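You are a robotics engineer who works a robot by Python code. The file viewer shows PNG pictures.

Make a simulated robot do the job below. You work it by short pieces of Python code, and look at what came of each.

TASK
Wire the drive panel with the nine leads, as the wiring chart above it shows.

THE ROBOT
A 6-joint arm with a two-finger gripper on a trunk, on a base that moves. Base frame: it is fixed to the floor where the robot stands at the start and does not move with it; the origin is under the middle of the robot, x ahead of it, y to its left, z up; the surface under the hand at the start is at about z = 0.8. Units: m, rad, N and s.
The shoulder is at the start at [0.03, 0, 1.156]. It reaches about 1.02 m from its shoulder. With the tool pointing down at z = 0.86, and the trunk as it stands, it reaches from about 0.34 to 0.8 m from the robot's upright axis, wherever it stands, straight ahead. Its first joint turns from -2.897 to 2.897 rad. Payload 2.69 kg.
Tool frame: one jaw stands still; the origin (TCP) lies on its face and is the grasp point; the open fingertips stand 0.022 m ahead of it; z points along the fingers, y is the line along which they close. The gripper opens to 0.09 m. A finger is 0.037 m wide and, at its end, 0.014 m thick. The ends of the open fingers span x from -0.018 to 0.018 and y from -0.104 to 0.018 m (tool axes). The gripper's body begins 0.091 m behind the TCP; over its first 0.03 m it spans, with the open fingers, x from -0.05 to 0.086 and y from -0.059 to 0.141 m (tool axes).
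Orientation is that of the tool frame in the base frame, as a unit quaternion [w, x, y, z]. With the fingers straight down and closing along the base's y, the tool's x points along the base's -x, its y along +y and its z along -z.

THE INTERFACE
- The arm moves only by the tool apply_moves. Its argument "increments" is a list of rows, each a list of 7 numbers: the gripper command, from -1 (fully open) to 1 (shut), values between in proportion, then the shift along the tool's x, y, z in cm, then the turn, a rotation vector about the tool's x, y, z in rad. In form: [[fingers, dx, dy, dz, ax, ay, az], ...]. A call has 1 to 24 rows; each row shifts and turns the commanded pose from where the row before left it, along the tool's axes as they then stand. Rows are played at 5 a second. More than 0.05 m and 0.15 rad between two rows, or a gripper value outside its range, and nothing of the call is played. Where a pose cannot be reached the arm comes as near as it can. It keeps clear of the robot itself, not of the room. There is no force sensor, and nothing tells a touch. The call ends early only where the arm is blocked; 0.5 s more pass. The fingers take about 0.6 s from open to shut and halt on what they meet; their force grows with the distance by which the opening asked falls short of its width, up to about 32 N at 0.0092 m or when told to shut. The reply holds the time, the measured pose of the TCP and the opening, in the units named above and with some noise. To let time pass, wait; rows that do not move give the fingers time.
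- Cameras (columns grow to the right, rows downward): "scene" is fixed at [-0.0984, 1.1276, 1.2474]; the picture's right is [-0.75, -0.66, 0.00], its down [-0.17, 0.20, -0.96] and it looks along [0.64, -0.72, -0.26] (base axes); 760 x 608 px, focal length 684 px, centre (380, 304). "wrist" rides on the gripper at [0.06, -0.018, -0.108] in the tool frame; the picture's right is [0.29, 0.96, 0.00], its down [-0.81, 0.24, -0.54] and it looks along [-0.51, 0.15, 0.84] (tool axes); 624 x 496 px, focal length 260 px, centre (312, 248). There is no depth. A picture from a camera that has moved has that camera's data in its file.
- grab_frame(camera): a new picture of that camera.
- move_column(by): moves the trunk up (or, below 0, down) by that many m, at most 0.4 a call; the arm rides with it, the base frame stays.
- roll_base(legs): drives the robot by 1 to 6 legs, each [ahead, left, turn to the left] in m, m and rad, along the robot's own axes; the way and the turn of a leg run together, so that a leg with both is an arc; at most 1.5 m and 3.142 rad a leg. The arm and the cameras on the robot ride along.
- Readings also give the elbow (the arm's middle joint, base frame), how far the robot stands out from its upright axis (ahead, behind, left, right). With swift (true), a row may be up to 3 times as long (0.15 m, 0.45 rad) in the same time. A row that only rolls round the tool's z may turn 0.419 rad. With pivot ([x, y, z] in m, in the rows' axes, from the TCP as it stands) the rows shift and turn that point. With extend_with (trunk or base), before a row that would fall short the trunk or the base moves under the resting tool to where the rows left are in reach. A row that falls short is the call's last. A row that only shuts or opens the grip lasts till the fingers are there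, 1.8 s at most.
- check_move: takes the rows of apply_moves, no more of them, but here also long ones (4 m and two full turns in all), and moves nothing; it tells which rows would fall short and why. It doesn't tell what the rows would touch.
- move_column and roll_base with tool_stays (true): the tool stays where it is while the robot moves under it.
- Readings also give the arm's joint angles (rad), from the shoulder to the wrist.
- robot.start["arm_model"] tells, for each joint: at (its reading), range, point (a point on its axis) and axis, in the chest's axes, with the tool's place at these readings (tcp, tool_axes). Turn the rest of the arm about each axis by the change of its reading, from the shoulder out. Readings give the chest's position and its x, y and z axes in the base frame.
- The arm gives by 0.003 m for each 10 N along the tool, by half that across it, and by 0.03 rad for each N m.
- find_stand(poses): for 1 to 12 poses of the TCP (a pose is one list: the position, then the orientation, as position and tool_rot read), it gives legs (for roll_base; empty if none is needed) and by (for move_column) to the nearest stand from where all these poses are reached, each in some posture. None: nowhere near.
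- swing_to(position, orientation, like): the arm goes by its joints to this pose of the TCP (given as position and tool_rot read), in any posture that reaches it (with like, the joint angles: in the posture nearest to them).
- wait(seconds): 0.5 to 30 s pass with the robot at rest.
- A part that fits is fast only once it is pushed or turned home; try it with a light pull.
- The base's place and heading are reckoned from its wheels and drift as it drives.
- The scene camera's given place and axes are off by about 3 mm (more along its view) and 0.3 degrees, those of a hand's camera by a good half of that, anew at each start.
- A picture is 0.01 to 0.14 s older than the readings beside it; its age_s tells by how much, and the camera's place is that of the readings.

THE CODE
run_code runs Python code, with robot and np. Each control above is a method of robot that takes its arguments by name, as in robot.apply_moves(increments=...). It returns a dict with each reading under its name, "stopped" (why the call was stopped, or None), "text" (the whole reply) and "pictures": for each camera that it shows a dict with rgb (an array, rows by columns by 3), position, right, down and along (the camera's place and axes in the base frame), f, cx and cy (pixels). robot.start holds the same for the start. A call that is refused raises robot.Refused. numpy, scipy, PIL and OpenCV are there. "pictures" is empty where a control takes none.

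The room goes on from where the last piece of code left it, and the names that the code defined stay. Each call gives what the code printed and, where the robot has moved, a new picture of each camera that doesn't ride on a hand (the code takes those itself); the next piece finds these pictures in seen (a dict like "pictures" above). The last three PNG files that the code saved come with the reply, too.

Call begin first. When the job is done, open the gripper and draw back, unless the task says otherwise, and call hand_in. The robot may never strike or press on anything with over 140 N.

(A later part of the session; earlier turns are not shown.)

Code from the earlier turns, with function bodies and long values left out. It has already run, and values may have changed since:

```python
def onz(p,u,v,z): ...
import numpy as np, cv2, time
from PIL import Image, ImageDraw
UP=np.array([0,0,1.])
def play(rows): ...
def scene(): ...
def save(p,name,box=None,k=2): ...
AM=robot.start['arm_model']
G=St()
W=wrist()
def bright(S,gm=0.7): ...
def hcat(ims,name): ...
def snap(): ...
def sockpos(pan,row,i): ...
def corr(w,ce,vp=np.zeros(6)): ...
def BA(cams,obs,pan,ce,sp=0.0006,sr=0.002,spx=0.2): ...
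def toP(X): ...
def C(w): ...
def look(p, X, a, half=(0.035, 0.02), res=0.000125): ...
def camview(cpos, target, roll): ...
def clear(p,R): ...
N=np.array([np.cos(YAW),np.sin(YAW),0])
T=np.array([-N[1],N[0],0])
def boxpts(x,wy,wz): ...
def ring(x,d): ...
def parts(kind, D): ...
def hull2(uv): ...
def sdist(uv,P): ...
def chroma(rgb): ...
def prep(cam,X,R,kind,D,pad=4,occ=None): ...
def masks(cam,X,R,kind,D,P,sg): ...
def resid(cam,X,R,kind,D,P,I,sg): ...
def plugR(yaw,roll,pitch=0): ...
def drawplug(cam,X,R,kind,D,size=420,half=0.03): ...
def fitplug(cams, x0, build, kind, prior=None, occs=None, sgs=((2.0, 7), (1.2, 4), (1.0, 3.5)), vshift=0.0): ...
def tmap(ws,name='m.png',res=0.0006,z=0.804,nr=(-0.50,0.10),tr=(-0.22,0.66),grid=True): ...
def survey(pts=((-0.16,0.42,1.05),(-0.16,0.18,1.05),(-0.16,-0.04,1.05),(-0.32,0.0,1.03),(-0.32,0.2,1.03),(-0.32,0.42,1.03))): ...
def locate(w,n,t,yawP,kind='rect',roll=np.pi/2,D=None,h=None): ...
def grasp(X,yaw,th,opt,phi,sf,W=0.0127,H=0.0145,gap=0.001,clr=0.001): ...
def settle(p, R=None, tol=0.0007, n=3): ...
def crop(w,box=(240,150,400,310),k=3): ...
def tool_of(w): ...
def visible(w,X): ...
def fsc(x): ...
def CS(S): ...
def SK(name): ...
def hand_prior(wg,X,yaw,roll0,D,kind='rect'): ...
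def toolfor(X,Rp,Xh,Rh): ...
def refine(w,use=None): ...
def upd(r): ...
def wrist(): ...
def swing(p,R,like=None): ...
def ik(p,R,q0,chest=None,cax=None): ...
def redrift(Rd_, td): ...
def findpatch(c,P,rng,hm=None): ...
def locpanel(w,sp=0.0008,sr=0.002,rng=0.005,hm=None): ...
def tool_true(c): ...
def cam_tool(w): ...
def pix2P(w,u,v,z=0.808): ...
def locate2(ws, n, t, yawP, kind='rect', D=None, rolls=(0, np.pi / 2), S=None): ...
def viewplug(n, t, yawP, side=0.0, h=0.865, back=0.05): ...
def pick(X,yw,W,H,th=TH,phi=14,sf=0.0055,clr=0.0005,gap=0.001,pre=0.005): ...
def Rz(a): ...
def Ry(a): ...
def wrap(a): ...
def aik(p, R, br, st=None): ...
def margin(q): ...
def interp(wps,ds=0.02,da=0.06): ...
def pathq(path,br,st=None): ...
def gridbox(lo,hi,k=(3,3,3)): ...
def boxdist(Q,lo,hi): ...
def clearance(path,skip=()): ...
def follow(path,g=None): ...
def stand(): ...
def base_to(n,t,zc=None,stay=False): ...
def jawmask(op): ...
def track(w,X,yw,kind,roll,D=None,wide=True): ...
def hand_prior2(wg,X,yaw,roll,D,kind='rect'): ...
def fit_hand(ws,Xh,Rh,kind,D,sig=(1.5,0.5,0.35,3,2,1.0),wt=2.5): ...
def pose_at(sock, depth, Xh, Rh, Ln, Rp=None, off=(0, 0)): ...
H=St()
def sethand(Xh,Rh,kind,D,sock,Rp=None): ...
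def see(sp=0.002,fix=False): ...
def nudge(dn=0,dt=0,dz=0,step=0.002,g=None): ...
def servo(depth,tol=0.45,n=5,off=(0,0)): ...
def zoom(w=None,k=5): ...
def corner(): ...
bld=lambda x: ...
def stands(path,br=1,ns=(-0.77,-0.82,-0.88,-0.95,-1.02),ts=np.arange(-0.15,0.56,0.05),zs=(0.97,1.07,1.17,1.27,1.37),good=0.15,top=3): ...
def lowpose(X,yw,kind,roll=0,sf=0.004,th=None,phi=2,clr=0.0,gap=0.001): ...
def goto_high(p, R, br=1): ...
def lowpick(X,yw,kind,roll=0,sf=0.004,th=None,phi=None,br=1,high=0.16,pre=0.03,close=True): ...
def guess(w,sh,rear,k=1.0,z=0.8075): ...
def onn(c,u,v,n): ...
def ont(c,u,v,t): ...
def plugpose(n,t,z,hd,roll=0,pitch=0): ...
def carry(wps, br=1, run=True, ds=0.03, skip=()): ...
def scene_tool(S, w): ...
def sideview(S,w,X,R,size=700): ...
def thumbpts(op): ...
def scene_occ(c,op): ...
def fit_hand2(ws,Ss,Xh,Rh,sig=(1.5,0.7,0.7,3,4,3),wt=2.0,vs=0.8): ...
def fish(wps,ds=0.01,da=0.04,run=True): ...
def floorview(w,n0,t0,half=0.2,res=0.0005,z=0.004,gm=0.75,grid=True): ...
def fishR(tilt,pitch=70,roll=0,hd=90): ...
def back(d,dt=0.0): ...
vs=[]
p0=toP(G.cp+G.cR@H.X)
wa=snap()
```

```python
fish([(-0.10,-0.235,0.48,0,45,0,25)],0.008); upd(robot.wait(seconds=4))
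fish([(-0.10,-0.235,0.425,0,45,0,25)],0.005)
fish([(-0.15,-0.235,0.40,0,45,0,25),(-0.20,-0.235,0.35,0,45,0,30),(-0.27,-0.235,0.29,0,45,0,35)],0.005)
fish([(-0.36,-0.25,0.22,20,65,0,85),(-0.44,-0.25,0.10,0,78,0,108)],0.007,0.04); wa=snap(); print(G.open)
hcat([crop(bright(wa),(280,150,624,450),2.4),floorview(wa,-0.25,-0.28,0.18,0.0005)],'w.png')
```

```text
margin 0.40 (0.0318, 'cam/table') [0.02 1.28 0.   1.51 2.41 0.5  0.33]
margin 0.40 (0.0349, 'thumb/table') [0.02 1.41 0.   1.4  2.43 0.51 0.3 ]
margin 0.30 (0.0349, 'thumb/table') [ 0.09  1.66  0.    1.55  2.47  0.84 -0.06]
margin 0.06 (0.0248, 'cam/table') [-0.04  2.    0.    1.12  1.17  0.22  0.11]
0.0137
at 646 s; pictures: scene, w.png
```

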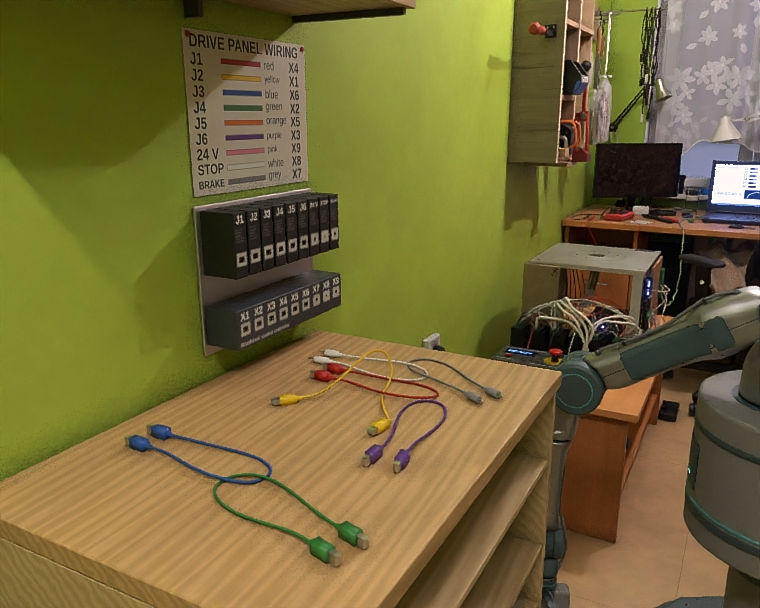

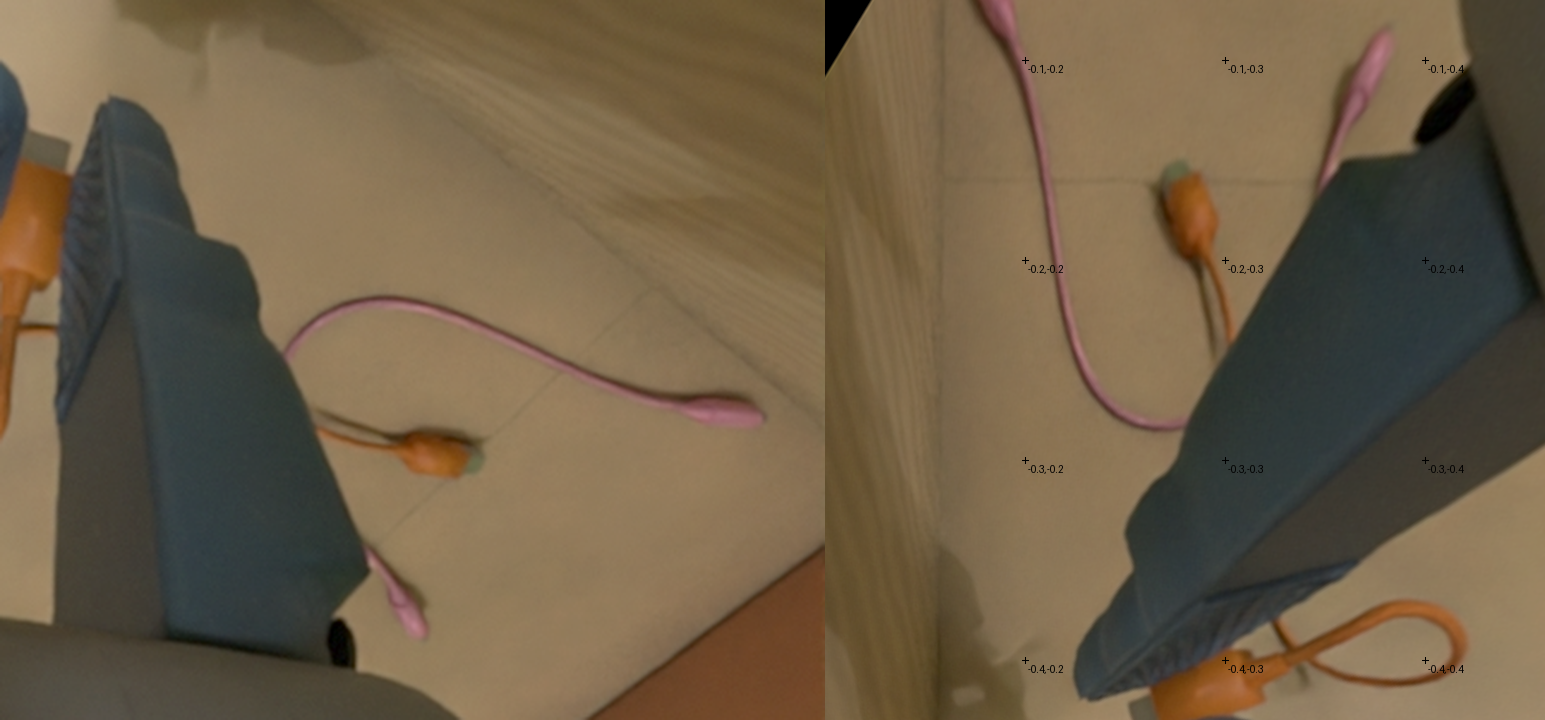

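```python
fish([(-0.445,-0.25,0.094,0,78,0,108)],0.003); back(0.10); vs=[]
for i in range(8): back(0.014)
vs.append(snap()); t0=G.r['clock']; back(0.20); print(G.r['clock']-t0); vs.append(snap()); print(toP(G.p),G.open)
hcat([floorview(vs[0],-0.25,-0.28,0.18,0.0005),floorview(vs[1],-0.42,-0.28,0.18,0.0005)],'w.png')
```

```text
margin 0.04 (0.0248, 'cam/table') [-0.04  2.02  0.    1.1   1.19  0.22  0.1 ]
2.2999999999999545
[-0.8456 -0.2422  0.1201] 0.0137
at 659 s; pictures: scene, w.png
```

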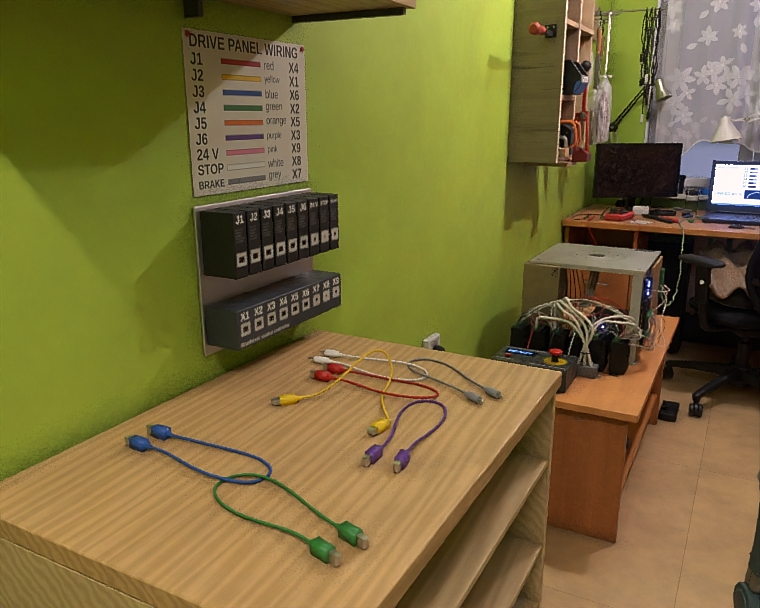

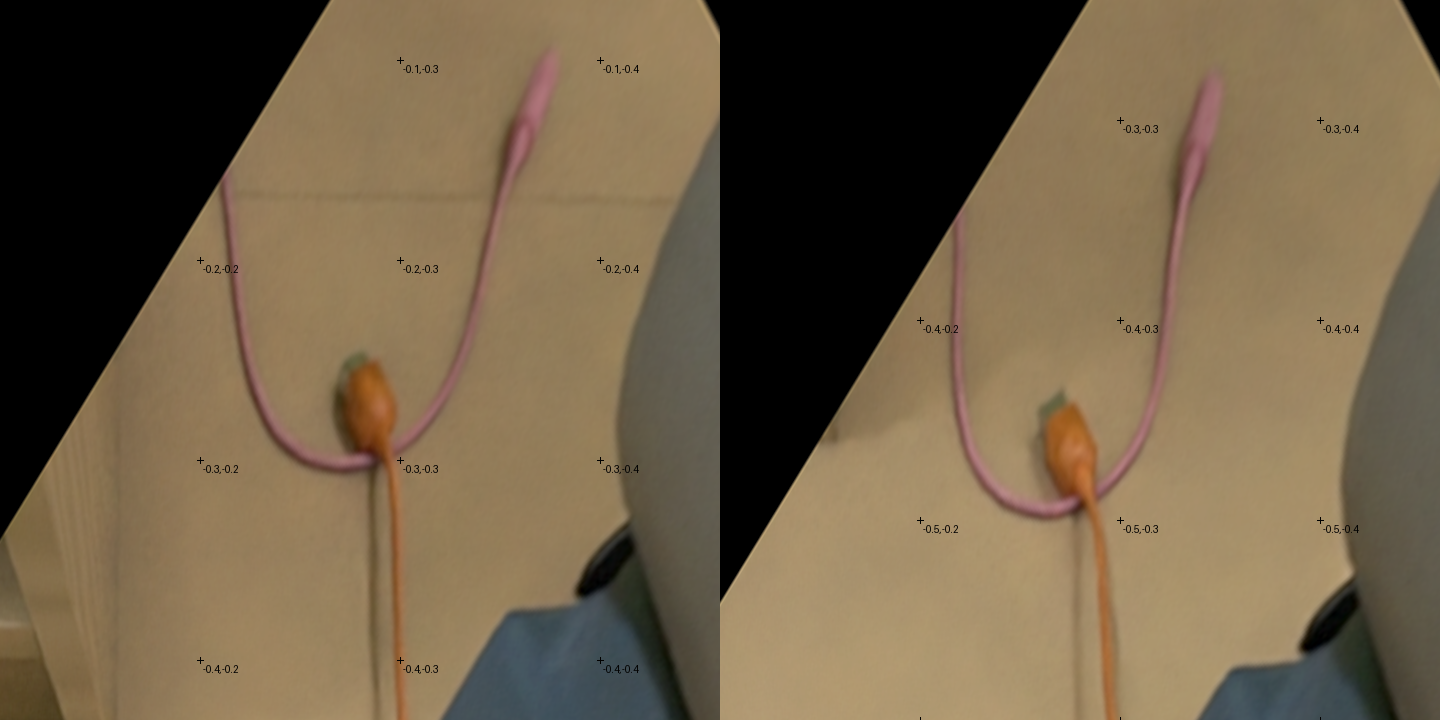

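```python
def stroke(ds):
    rows=[]; R=G.cR
    for dn,dt,dz in ds: rows.append([G.g]+[float(v) for v in R.T@(N*dn+T*dt+UP*dz)]+[0,0,0])
    r=robot.check_move(increments=rows); print(r['text'])
    if 'every row' not in r['text']: raise RuntimeError('reach')
    play(rows)
c0=stand(); base_to(c0[0]-0.035,c0[1],None,stay=True); print(stand(),toP(G.cp+G.cR@H.X))
ds=[(-1.5,0,0),(-2.5,0,0.3),(-2.5,0,1.2),(-1.5,0,2.5),(-0.5,0,3.2)]+[(0,0,3.3)]*7+[(0,0,2.8),(0,0,2.3),(0,0,1.8),(0,0,1.3),(0,0,0.8),(0,0,0.4)]
stroke(ds); wa=snap(); print(toP(G.p),G.open); save(bright(wa),'w.png',None,1.8)
```

```text
[-1.2918 -0.2973  0.9347] [-0.8503 -0.2504  0.0952]
every row is in reach
[-0.9319 -0.2421  0.5171] 0.0137
at 669 s; pictures: scene, w.png
```

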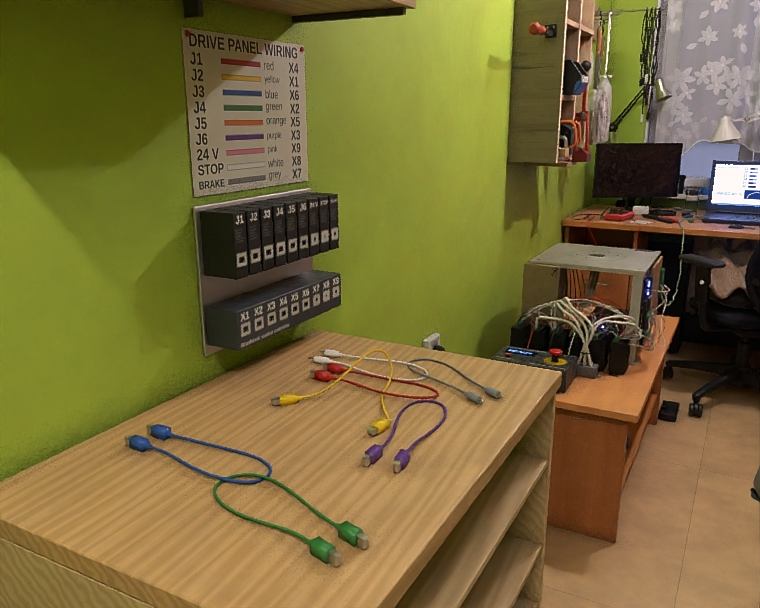

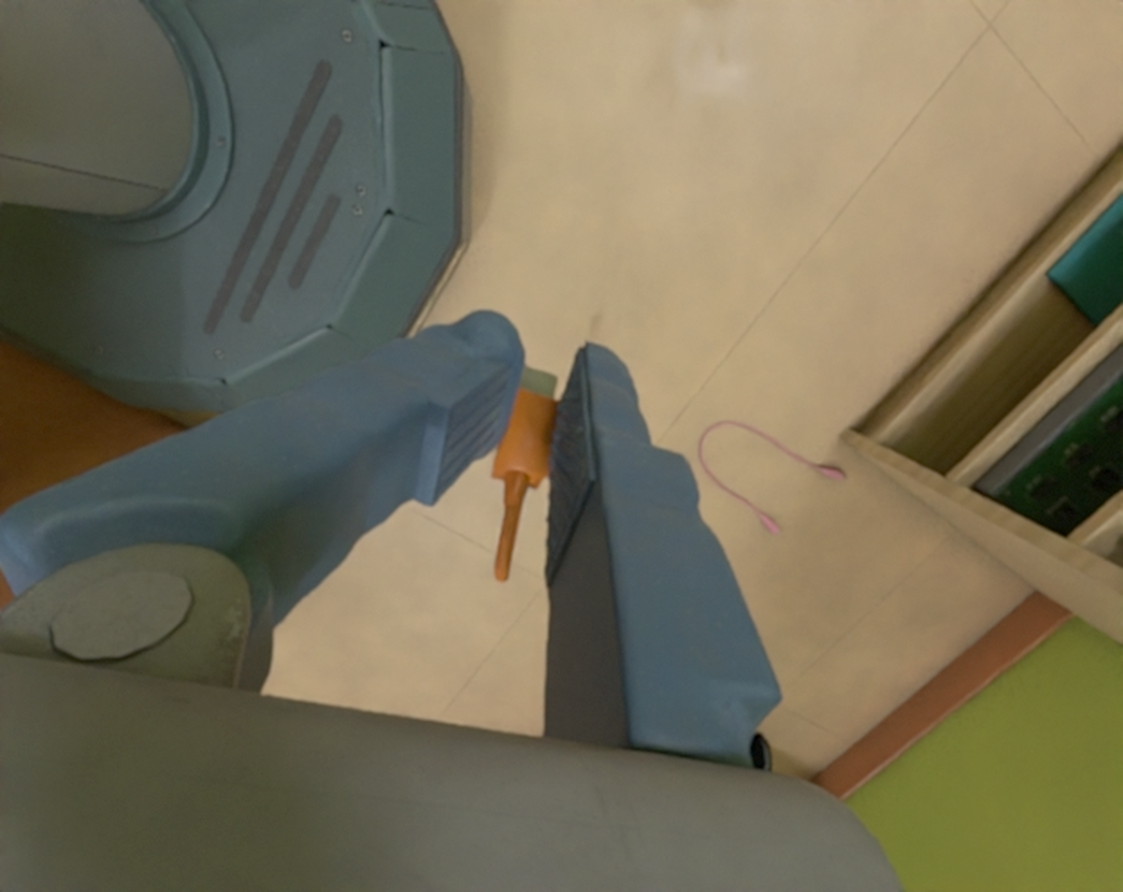

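```python
for nm,u,v in (('apex',701,441),('plugB',833,473),('plugA',770,525),('cab corner',843,437),('shelf front',862,428)):
    print(nm,pix2P(wa,u/1.8,v/1.8,0.003))
floorview(wa,-0.6,-0.28,0.25,0.0006).save('w.png')
```

```text
apex [-0.6243 -0.2743  0.003 ]
plugB [-0.4153 -0.2016  0.003 ]
plugA [-0.4362 -0.3231  0.003 ]
cab corner [-0.4459 -0.1512  0.003 ]
shelf front [-0.4318 -0.125   0.003 ]
at 669 s; pictures: w.png
```

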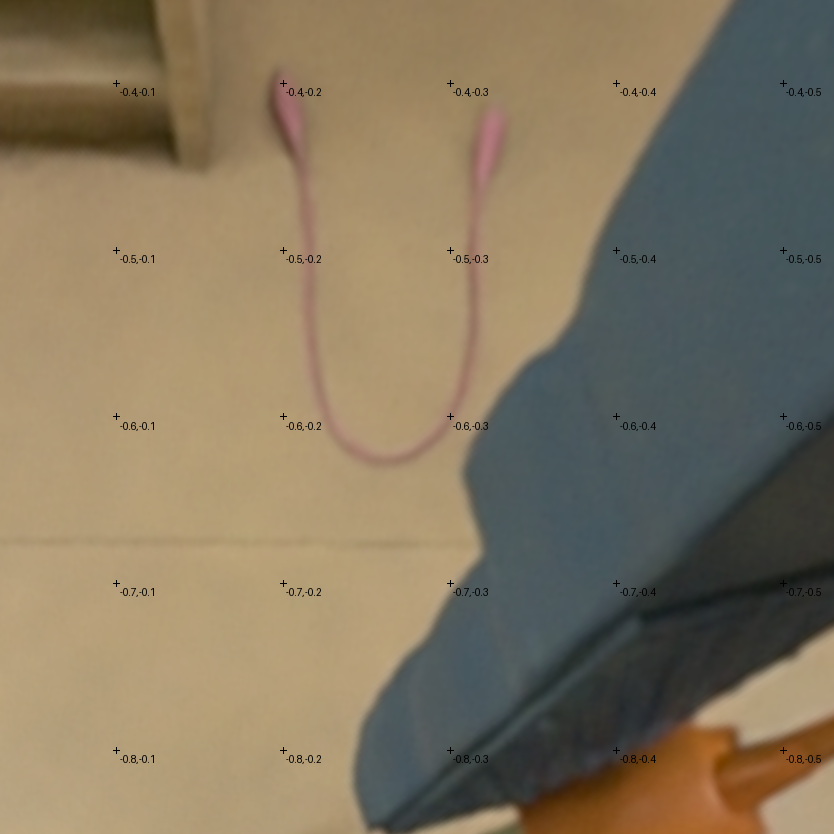

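```python
fish([(-0.80,-0.26,0.50,10,65,0,80)],0.012,0.05)
base_to(-1.19,-0.30,None,stay=True)
fish([(-0.45,-0.235,0.48,0,45,0,25)],0.012); upd(robot.wait(seconds=4))
fish([(-0.45,-0.235,0.425,0,45,0,25)],0.005)
fish([(-0.50,-0.235,0.40,0,45,0,25),(-0.55,-0.235,0.35,0,45,0,30),(-0.62,-0.235,0.29,0,45,0,35)],0.006)
fish([(-0.70,-0.25,0.22,20,65,0,85),(-0.78,-0.25,0.095,0,78,0,108)],0.008,0.05); wa=snap()
back(0.10)
for i in range(8): back(0.014)
wb=snap(); print(G.open,stand())
hcat([floorview(w_,-0.58,-0.28,0.18,0.0006) for w_ in (wa,wb)],'w.png')
```

```text
margin 0.11 (0.2527, 'block/table') [ 0.14  1.03  0.    2.09  1.89  0.49 -0.32]
margin 0.22 (0.0349, 'thumb/table') [0.01 1.28 0.   1.54 2.44 0.51 0.29]
margin 0.40 (0.0349, 'thumb/table') [0.01 1.41 0.   1.43 2.46 0.53 0.27]
margin 0.28 (0.0349, 'thumb/table') [ 0.09  1.66  0.    1.57  2.49  0.86 -0.08]
margin 0.04 (0.0946, 'finger/floor') [-0.04  2.02  0.    1.08  1.12  0.22  0.18]
0.0137 [-1.404  -0.2989  0.9353]
at 720 s; pictures: scene, w.png
```

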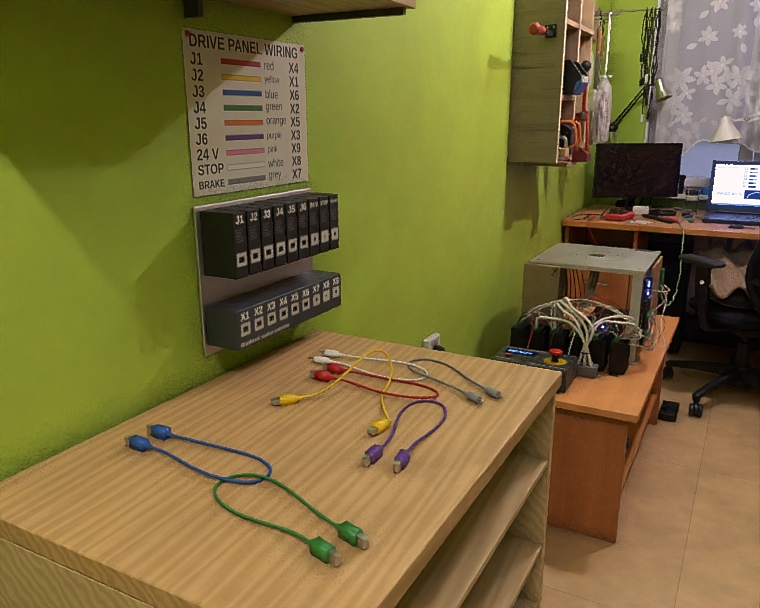

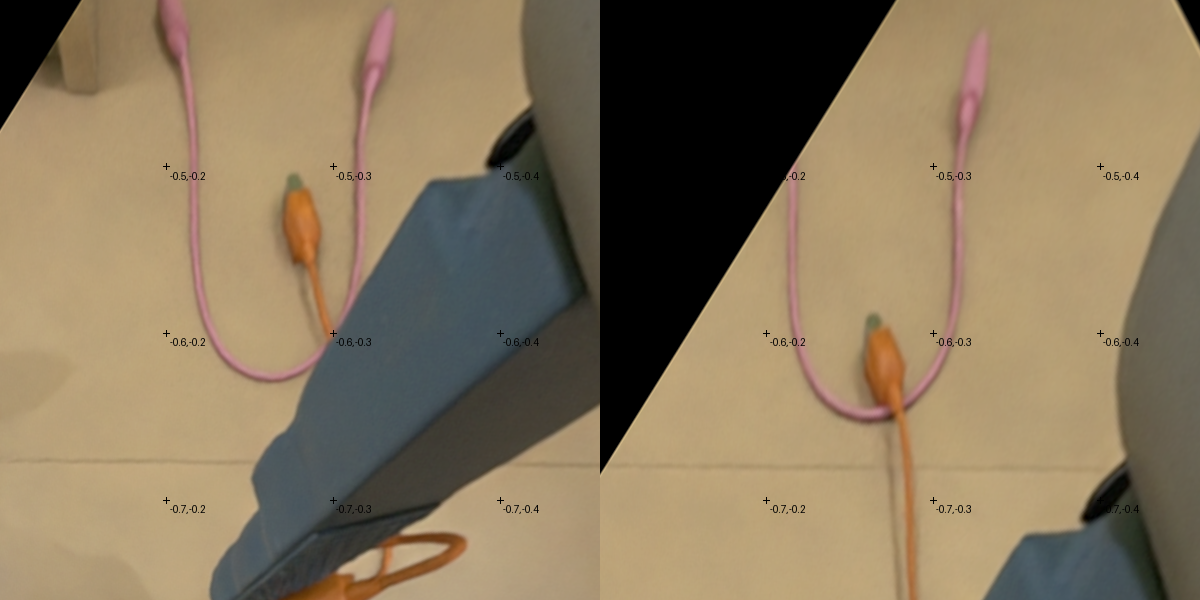

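```python
import inspect
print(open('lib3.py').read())
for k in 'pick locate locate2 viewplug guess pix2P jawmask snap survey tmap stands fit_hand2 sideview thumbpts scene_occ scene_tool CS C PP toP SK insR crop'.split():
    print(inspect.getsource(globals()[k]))
w=wrist(); save(bright(w['rgb']) if False else w,'w.png',k=2); S=scene(); save(S,'s.png',k=1.5)
```

```text
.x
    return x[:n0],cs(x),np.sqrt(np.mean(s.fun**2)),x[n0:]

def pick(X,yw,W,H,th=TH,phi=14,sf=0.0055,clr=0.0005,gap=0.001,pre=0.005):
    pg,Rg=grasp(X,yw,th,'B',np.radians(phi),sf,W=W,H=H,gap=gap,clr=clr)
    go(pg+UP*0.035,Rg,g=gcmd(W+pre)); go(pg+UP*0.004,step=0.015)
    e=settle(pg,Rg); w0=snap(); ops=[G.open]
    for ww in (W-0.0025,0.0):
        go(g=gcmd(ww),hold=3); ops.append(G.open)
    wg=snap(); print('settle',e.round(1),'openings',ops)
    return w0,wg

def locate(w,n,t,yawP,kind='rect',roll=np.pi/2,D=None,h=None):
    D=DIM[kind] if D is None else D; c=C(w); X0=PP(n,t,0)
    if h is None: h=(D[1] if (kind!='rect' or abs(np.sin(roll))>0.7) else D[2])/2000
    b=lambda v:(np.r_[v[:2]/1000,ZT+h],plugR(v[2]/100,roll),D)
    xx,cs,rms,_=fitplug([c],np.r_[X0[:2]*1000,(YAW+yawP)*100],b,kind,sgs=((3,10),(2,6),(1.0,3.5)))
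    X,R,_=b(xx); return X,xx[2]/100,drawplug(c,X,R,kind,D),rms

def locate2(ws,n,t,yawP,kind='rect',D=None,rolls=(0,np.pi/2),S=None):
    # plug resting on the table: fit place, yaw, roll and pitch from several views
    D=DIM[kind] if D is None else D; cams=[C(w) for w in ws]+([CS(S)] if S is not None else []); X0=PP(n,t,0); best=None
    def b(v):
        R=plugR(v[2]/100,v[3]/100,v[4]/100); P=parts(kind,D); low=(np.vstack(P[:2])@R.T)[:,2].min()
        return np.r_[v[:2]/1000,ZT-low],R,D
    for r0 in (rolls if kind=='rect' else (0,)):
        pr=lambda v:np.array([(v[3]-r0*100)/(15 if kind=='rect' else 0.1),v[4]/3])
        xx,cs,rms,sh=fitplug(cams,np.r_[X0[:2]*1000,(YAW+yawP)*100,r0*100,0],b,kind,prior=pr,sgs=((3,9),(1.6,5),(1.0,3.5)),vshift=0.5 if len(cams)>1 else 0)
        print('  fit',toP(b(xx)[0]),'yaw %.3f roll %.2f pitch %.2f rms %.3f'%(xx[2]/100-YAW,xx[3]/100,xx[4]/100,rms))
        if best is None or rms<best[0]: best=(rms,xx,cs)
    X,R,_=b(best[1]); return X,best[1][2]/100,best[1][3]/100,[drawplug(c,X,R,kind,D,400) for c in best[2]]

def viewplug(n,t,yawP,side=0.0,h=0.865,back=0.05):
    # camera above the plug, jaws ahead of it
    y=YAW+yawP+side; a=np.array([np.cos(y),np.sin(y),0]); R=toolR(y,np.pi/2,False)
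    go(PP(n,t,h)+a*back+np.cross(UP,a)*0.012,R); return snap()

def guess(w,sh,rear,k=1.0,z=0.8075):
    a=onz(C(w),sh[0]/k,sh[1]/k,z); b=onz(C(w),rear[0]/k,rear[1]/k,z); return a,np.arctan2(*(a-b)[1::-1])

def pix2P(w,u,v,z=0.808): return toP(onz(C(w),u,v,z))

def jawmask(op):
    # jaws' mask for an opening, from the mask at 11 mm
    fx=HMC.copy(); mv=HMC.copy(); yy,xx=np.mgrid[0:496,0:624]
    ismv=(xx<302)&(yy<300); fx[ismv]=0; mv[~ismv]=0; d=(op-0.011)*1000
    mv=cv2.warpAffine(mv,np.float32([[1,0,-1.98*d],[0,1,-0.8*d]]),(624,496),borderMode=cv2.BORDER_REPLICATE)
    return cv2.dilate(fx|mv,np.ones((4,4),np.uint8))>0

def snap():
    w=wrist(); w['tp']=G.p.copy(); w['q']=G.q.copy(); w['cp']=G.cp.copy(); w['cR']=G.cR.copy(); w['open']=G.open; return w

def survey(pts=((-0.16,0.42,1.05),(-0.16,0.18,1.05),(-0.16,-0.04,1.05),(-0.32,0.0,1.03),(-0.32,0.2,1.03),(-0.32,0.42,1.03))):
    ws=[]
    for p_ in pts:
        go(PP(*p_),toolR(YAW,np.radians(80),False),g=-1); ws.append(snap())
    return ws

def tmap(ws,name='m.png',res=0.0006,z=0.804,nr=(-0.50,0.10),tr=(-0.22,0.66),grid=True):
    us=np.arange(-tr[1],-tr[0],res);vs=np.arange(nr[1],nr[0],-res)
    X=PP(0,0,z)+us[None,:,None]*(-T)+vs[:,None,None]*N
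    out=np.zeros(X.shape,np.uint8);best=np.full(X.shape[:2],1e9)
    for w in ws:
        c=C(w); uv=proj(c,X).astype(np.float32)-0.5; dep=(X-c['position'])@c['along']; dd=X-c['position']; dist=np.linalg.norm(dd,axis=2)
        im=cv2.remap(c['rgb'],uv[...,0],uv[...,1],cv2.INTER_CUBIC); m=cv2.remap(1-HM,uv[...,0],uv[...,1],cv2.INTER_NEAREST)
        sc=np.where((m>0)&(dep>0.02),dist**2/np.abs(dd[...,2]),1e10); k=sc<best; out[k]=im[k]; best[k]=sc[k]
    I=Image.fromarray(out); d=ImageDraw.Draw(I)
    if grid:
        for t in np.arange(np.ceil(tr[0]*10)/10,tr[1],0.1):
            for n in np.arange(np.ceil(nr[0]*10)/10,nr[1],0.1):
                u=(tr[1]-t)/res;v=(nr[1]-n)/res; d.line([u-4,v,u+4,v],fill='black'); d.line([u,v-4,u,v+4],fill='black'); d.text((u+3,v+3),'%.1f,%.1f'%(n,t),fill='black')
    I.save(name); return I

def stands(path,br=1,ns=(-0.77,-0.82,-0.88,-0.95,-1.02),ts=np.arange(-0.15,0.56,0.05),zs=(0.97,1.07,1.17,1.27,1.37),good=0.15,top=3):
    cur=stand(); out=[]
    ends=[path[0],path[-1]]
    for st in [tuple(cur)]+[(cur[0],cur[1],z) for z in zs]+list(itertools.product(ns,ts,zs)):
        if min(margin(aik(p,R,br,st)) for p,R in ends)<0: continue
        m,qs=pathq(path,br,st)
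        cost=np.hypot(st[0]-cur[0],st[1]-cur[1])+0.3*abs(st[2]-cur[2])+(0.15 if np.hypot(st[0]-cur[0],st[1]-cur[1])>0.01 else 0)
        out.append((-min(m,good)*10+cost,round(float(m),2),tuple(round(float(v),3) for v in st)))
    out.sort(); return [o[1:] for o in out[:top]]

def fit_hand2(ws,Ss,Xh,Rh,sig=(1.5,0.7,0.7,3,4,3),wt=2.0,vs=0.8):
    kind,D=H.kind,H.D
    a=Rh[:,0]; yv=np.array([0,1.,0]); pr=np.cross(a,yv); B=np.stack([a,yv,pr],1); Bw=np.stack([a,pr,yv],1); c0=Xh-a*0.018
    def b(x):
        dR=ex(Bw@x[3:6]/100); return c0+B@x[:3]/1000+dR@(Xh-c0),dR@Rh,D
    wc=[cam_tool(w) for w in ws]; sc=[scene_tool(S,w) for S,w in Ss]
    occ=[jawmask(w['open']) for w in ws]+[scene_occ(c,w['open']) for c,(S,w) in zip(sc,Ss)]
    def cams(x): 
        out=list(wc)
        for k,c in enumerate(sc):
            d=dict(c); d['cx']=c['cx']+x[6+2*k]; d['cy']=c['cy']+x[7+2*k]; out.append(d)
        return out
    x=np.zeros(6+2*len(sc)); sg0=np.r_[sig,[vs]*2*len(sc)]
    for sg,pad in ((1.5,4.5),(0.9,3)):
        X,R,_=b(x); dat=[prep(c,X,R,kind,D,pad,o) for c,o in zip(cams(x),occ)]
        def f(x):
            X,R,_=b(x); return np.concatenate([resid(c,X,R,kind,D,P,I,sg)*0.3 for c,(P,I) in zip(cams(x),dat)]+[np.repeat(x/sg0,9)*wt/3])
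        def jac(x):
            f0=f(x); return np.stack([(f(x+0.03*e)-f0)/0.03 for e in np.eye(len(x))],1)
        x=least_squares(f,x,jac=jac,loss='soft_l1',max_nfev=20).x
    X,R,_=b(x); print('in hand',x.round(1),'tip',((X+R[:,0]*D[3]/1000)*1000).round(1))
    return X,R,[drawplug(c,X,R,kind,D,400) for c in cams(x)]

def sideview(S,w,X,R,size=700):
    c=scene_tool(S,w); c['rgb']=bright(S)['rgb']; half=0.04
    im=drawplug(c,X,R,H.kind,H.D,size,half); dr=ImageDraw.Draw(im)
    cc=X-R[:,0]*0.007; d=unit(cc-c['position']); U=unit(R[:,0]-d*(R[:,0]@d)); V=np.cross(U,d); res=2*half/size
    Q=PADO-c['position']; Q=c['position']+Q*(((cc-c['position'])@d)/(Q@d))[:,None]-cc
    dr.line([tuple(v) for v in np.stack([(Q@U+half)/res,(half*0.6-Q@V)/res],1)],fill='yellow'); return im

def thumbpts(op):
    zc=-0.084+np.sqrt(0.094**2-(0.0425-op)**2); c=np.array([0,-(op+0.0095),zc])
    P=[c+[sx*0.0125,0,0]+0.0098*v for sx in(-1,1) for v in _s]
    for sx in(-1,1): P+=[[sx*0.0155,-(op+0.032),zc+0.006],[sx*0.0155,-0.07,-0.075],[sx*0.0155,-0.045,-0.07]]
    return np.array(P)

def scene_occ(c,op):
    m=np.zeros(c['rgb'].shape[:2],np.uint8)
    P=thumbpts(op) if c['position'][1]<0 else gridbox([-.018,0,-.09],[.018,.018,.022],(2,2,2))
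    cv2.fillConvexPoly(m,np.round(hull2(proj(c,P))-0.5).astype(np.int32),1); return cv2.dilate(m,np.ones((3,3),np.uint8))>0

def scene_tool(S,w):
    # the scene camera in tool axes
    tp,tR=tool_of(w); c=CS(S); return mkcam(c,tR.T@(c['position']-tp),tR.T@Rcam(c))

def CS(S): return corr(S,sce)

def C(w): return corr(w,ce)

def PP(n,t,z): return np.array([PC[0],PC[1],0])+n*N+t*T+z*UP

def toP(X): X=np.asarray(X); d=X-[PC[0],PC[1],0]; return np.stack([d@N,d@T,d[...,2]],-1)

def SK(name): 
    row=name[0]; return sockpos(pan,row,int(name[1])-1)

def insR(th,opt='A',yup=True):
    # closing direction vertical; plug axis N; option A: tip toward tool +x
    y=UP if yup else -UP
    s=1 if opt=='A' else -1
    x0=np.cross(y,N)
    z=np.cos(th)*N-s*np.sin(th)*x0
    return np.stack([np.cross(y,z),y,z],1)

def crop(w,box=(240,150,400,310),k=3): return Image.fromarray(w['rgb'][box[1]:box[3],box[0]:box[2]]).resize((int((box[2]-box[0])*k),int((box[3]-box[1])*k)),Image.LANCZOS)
at 721 s; pictures: w.png, s.png
```

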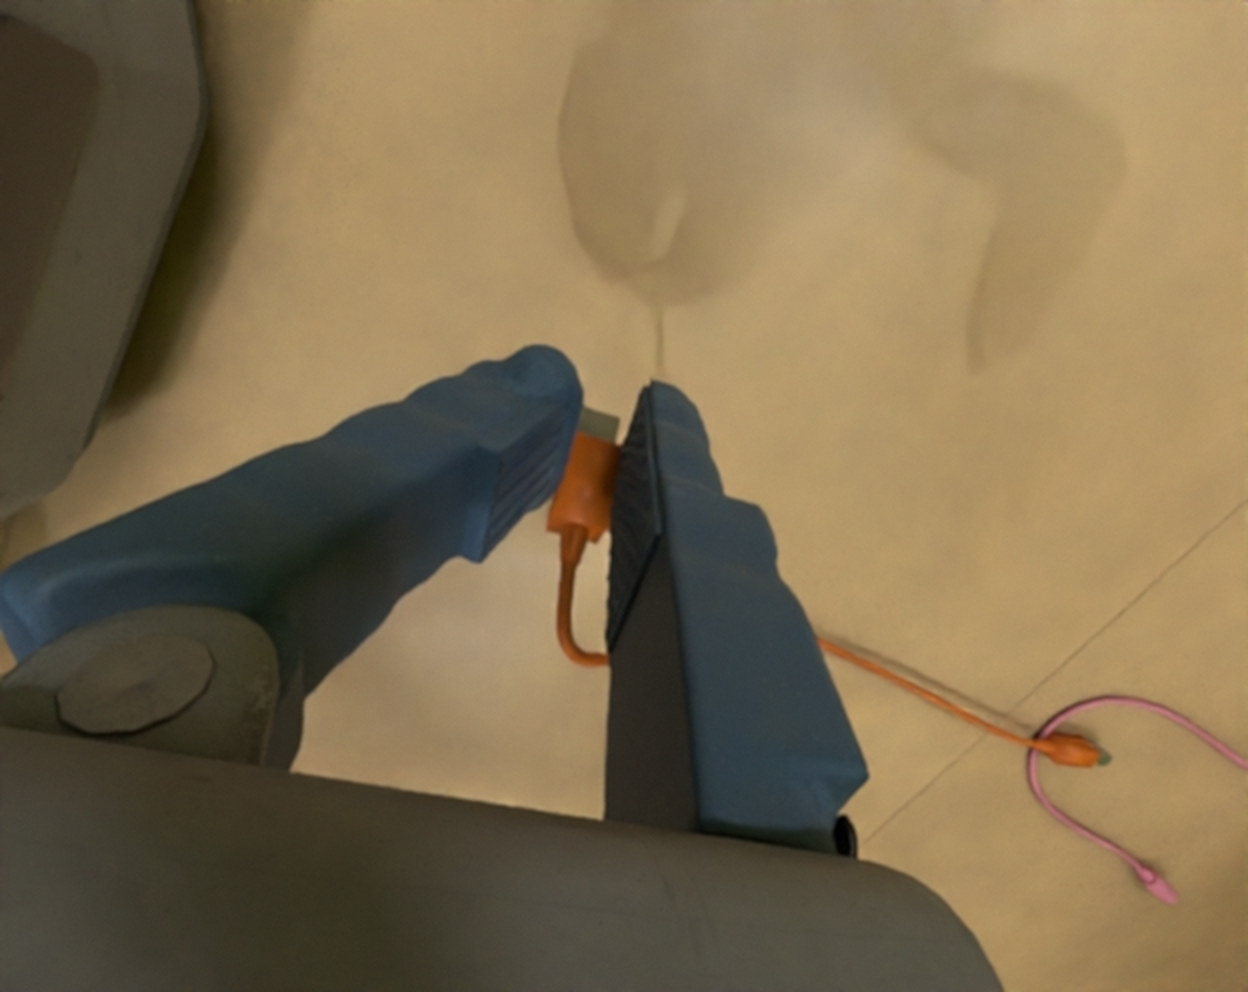

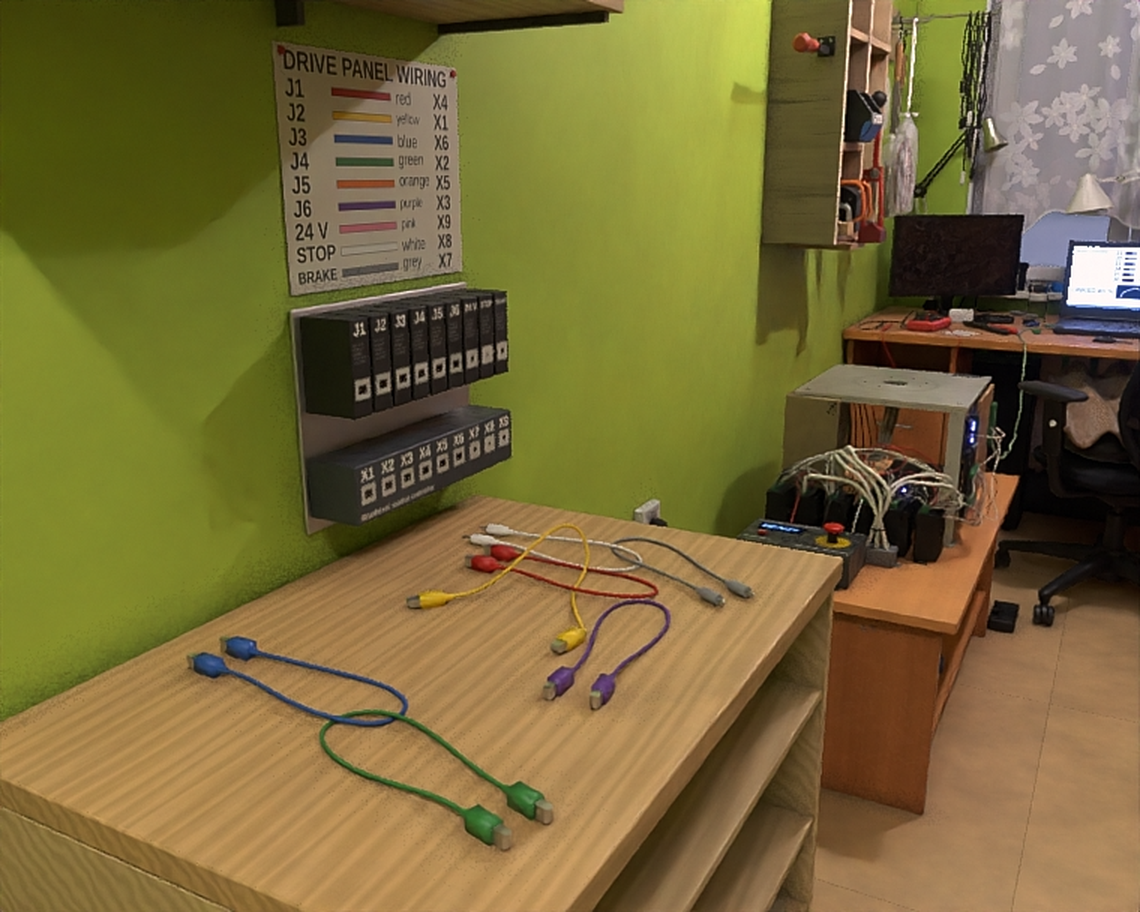

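```python
print(np.round(AM['range'],2)); print({k:v for k,v in G.r.items() if k not in('pictures','text')})
ims=[]
for d,dt in ((0.05,0.08),(0.0,0.2)):
    back(d,dt); w=snap(); ims.append(Image.fromarray(w['rgb'])); print(stand().round(3),toP(G.p).round(3),G.open)
hcat(ims,'w.png')
```

```text
[[-2.86  2.86]
 [-1.47  2.06]
 [ 0.    0.  ]
 [ 0.03  2.57]
 [-2.86  2.86]
 [-2.01  2.01]
 [-3.    3.  ]]
{'stopped': None, 'clock': 719.2, 'position': [-0.0739, -0.1593, 0.1192], 'tool_rot': [-0.092, 0.495, 0.863, 0.052], 'opening': 0.0137, 'joint angles': [-0.037, 2.009, 0.0, 1.108, 1.194, 0.218, 0.099], 'elbow': [-0.0962, -0.2135, 0.7286], 'trunk travel left (down, up)': [-0.004, 0.536], 'robot x, y, heading': [-0.4618, -0.3053, 0.216], 'stands out': [0.58, 0.27, 0.27, 0.27], 'chest position': [-0.4625, -0.3067, 0.9353], 'chest axes': [[0.9773, 0.2119, -0.0034], [-0.2119, 0.9773, -0.0002], [0.0033, 0.0009, 1.0]]}
[-1.453 -0.219  0.934] [-1.043 -0.163  0.12 ] 0.0137
[-1.454 -0.018  0.934] [-1.044  0.038  0.119] 0.0137
at 725 s; pictures: scene, w.png
```

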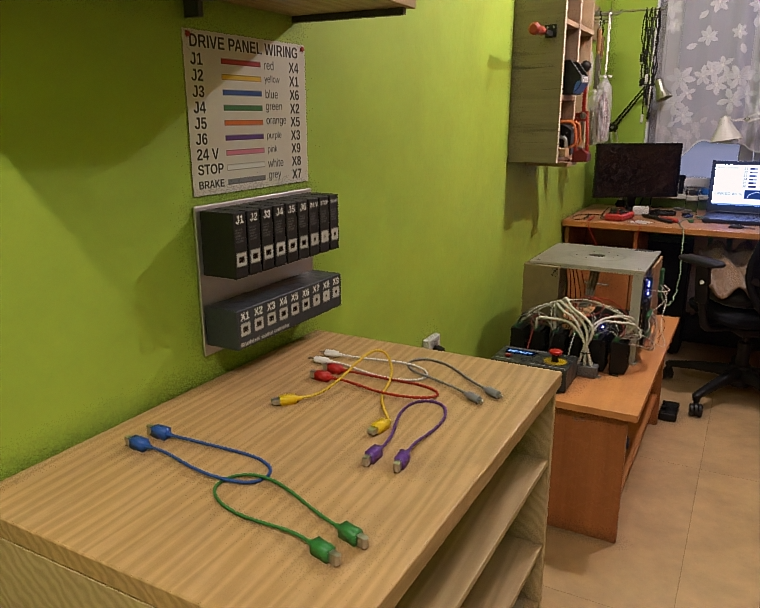

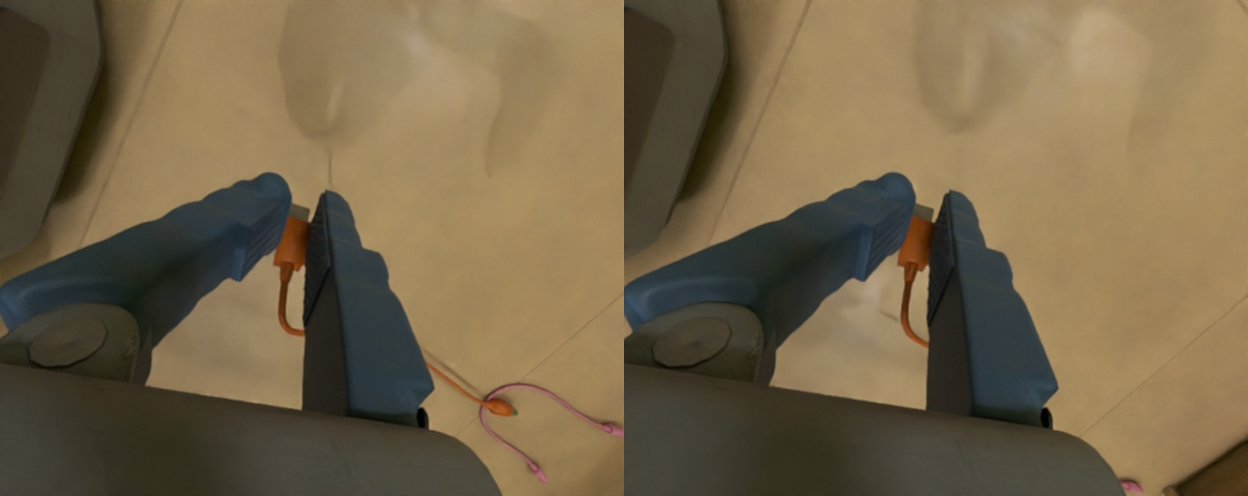

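```python
def heldP(): return toP(G.cp+G.cR@H.X)
hp=heldP(); print(hp)
fish([(hp[0],hp[1],hp[2],0,78,0,75)])
w=snap(); save(w,'w.png',k=1.5)
```

```text
[-1.0485  0.0297  0.0943]
margin 0.05 (0.0938, 'finger/floor') [-0.02  2.    0.    1.18  2.04  0.23 -0.2 ]
at 729 s; pictures: scene, w.png
```

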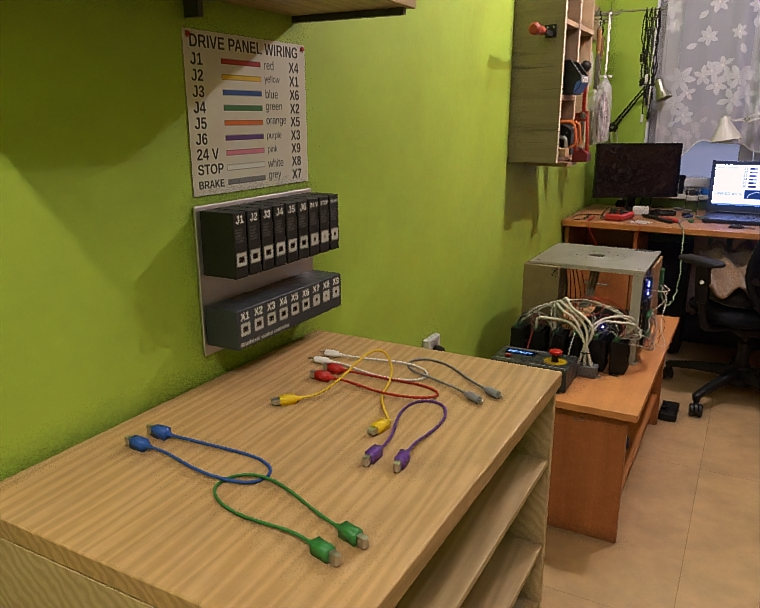

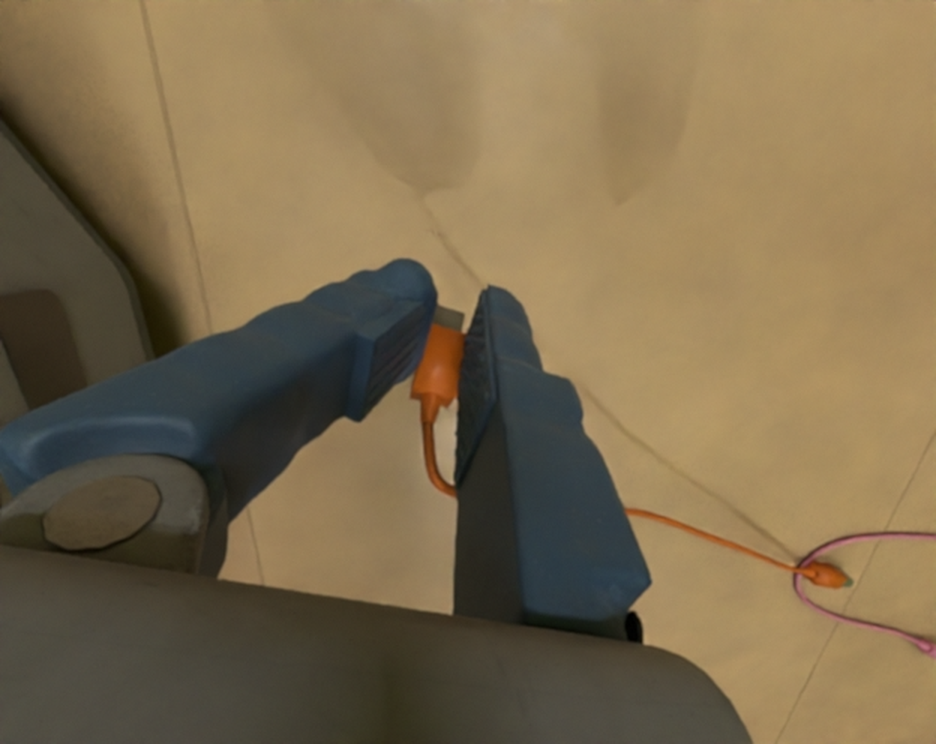

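```python
ims=[]
for d,dt in ((0.0,0.25),(-0.03,0.25)):
    back(d,dt); w=snap(); ims.append(Image.fromarray(w['rgb'])); print(stand().round(3),toP(G.p).round(3),G.open)
hcat(ims,'w.png')
hp=heldP(); fish([(hp[0],hp[1],hp[2],0,78,0,55)]); w=snap(); save(w,'f.png',k=1.5)
```

```text
[-1.455  0.23   0.935] [-1.041  0.281  0.119] 0.0137
[-1.426  0.481  0.934] [-1.01   0.531  0.12 ] 0.0137
margin 0.06 (0.0943, 'finger/floor') [-0.03  2.    0.    1.22  2.45  0.27 -0.25]
at 736 s; pictures: scene, w.png, f.png
```

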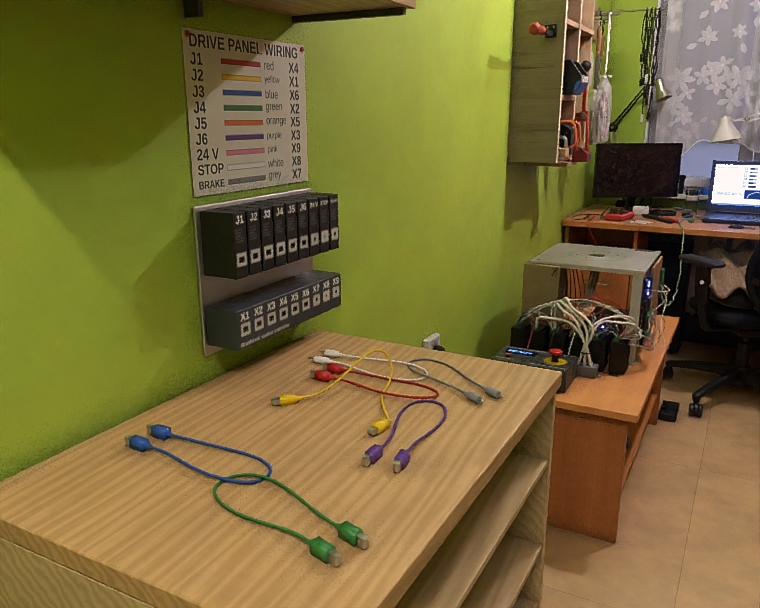

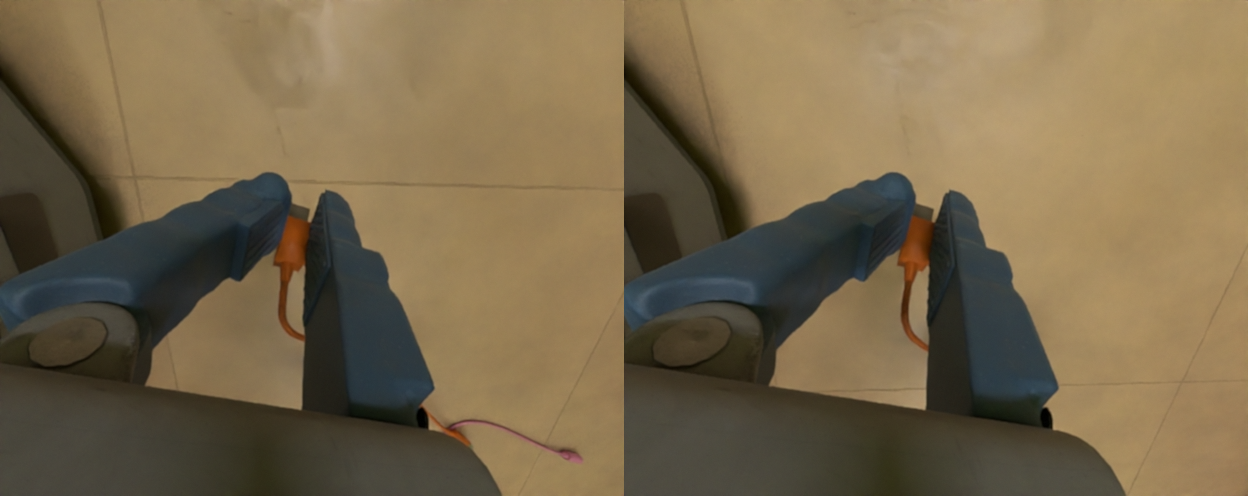

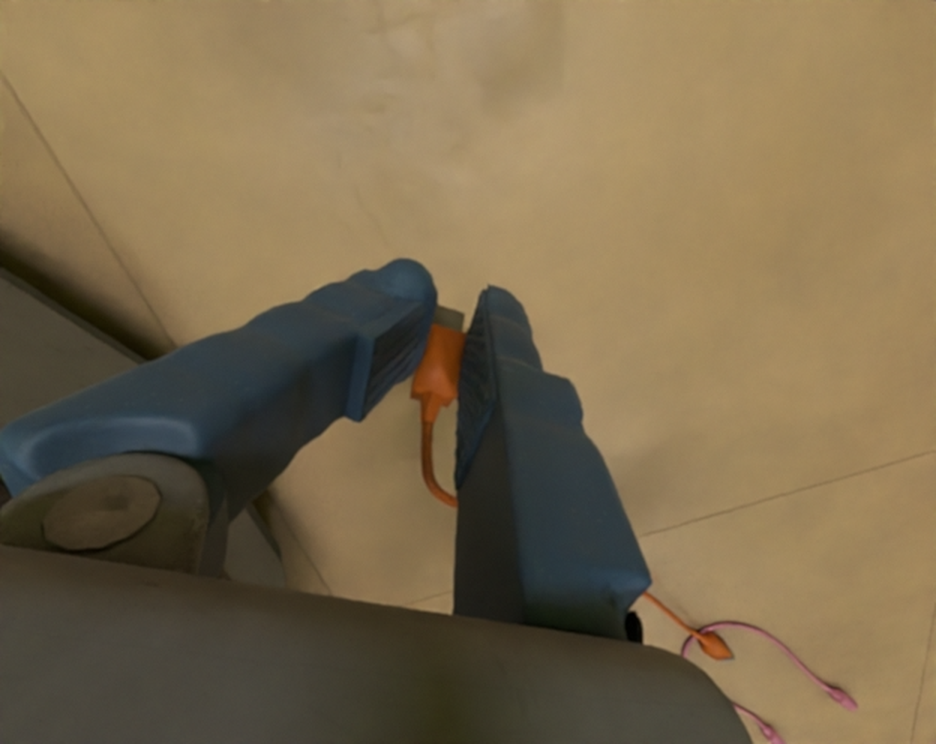

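```python
for nm,(u,v) in dict(apex=(697,632),orange=(715,645),p1=(845,700),p2=(775,737)).items(): print(nm,pix2P(w,u/1.5,v/1.5,0.005).round(3))
print(toP(onz(CS(S),760,608,0)),toP(onz(CS(S),560,608,0)),toP(onz(CS(S),760,500,0)))
```

```text
apex [-0.901  0.161  0.005]
orange [-0.887  0.136  0.005]
p1 [-0.76  -0.012  0.005]
p2 [-0.836 -0.047  0.005]
[-0.8834 -0.7933  0.    ] [-0.4231 -0.5434  0.    ] [-0.8801 -1.3823  0.    ]
at 736 s; pictures: none, as the robot has not moved
```

```python
back(-0.12,0.15); hp=heldP(); print(hp,stand())
w=snap(); ims=[Image.fromarray(w['rgb'])]
fish([(hp[0],hp[1]-0.10,0.19,0,78,0,70),(hp[0],hp[1]-0.24,0.35,0,70,0,60),(hp[0]+0.01,hp[1]-0.35,0.45,0,65,0,45),(hp[0]+0.01,hp[1]-0.37,0.6,0,65,0,30)],ds=0.02,da=0.06,run=False)
```

```text
[-0.9003  0.6764  0.0965] [-1.3049  0.6306  0.9362]
margin 0.06 (0.0961, 'finger/floor') [0.88 0.83 0.   1.98 1.06 0.5  0.74]
at 738 s; pictures: scene
```

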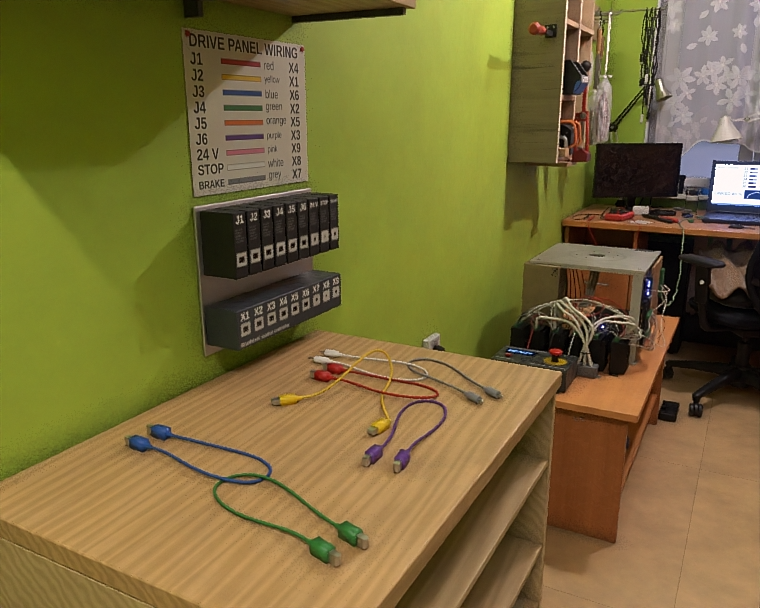

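```python
fish([(hp[0],hp[1]-0.10,0.19,0,78,0,70),(hp[0],hp[1]-0.24,0.35,0,70,0,60),(hp[0]+0.01,hp[1]-0.35,0.45,0,65,0,45),(hp[0]+0.01,hp[1]-0.37,0.55,0,65,0,30)],ds=0.02,da=0.06)
upd(robot.wait(seconds=1)); w=snap(); save(w,'w.png',k=1.5); floorview(w,-0.85,0.2,0.3,0.0007).save('f.png')
```

```text
margin 0.06 (0.0961, 'finger/floor') [0.88 0.94 0.   1.94 1.18 0.47 0.6 ]
at 747 s; pictures: scene, w.png, f.png
```

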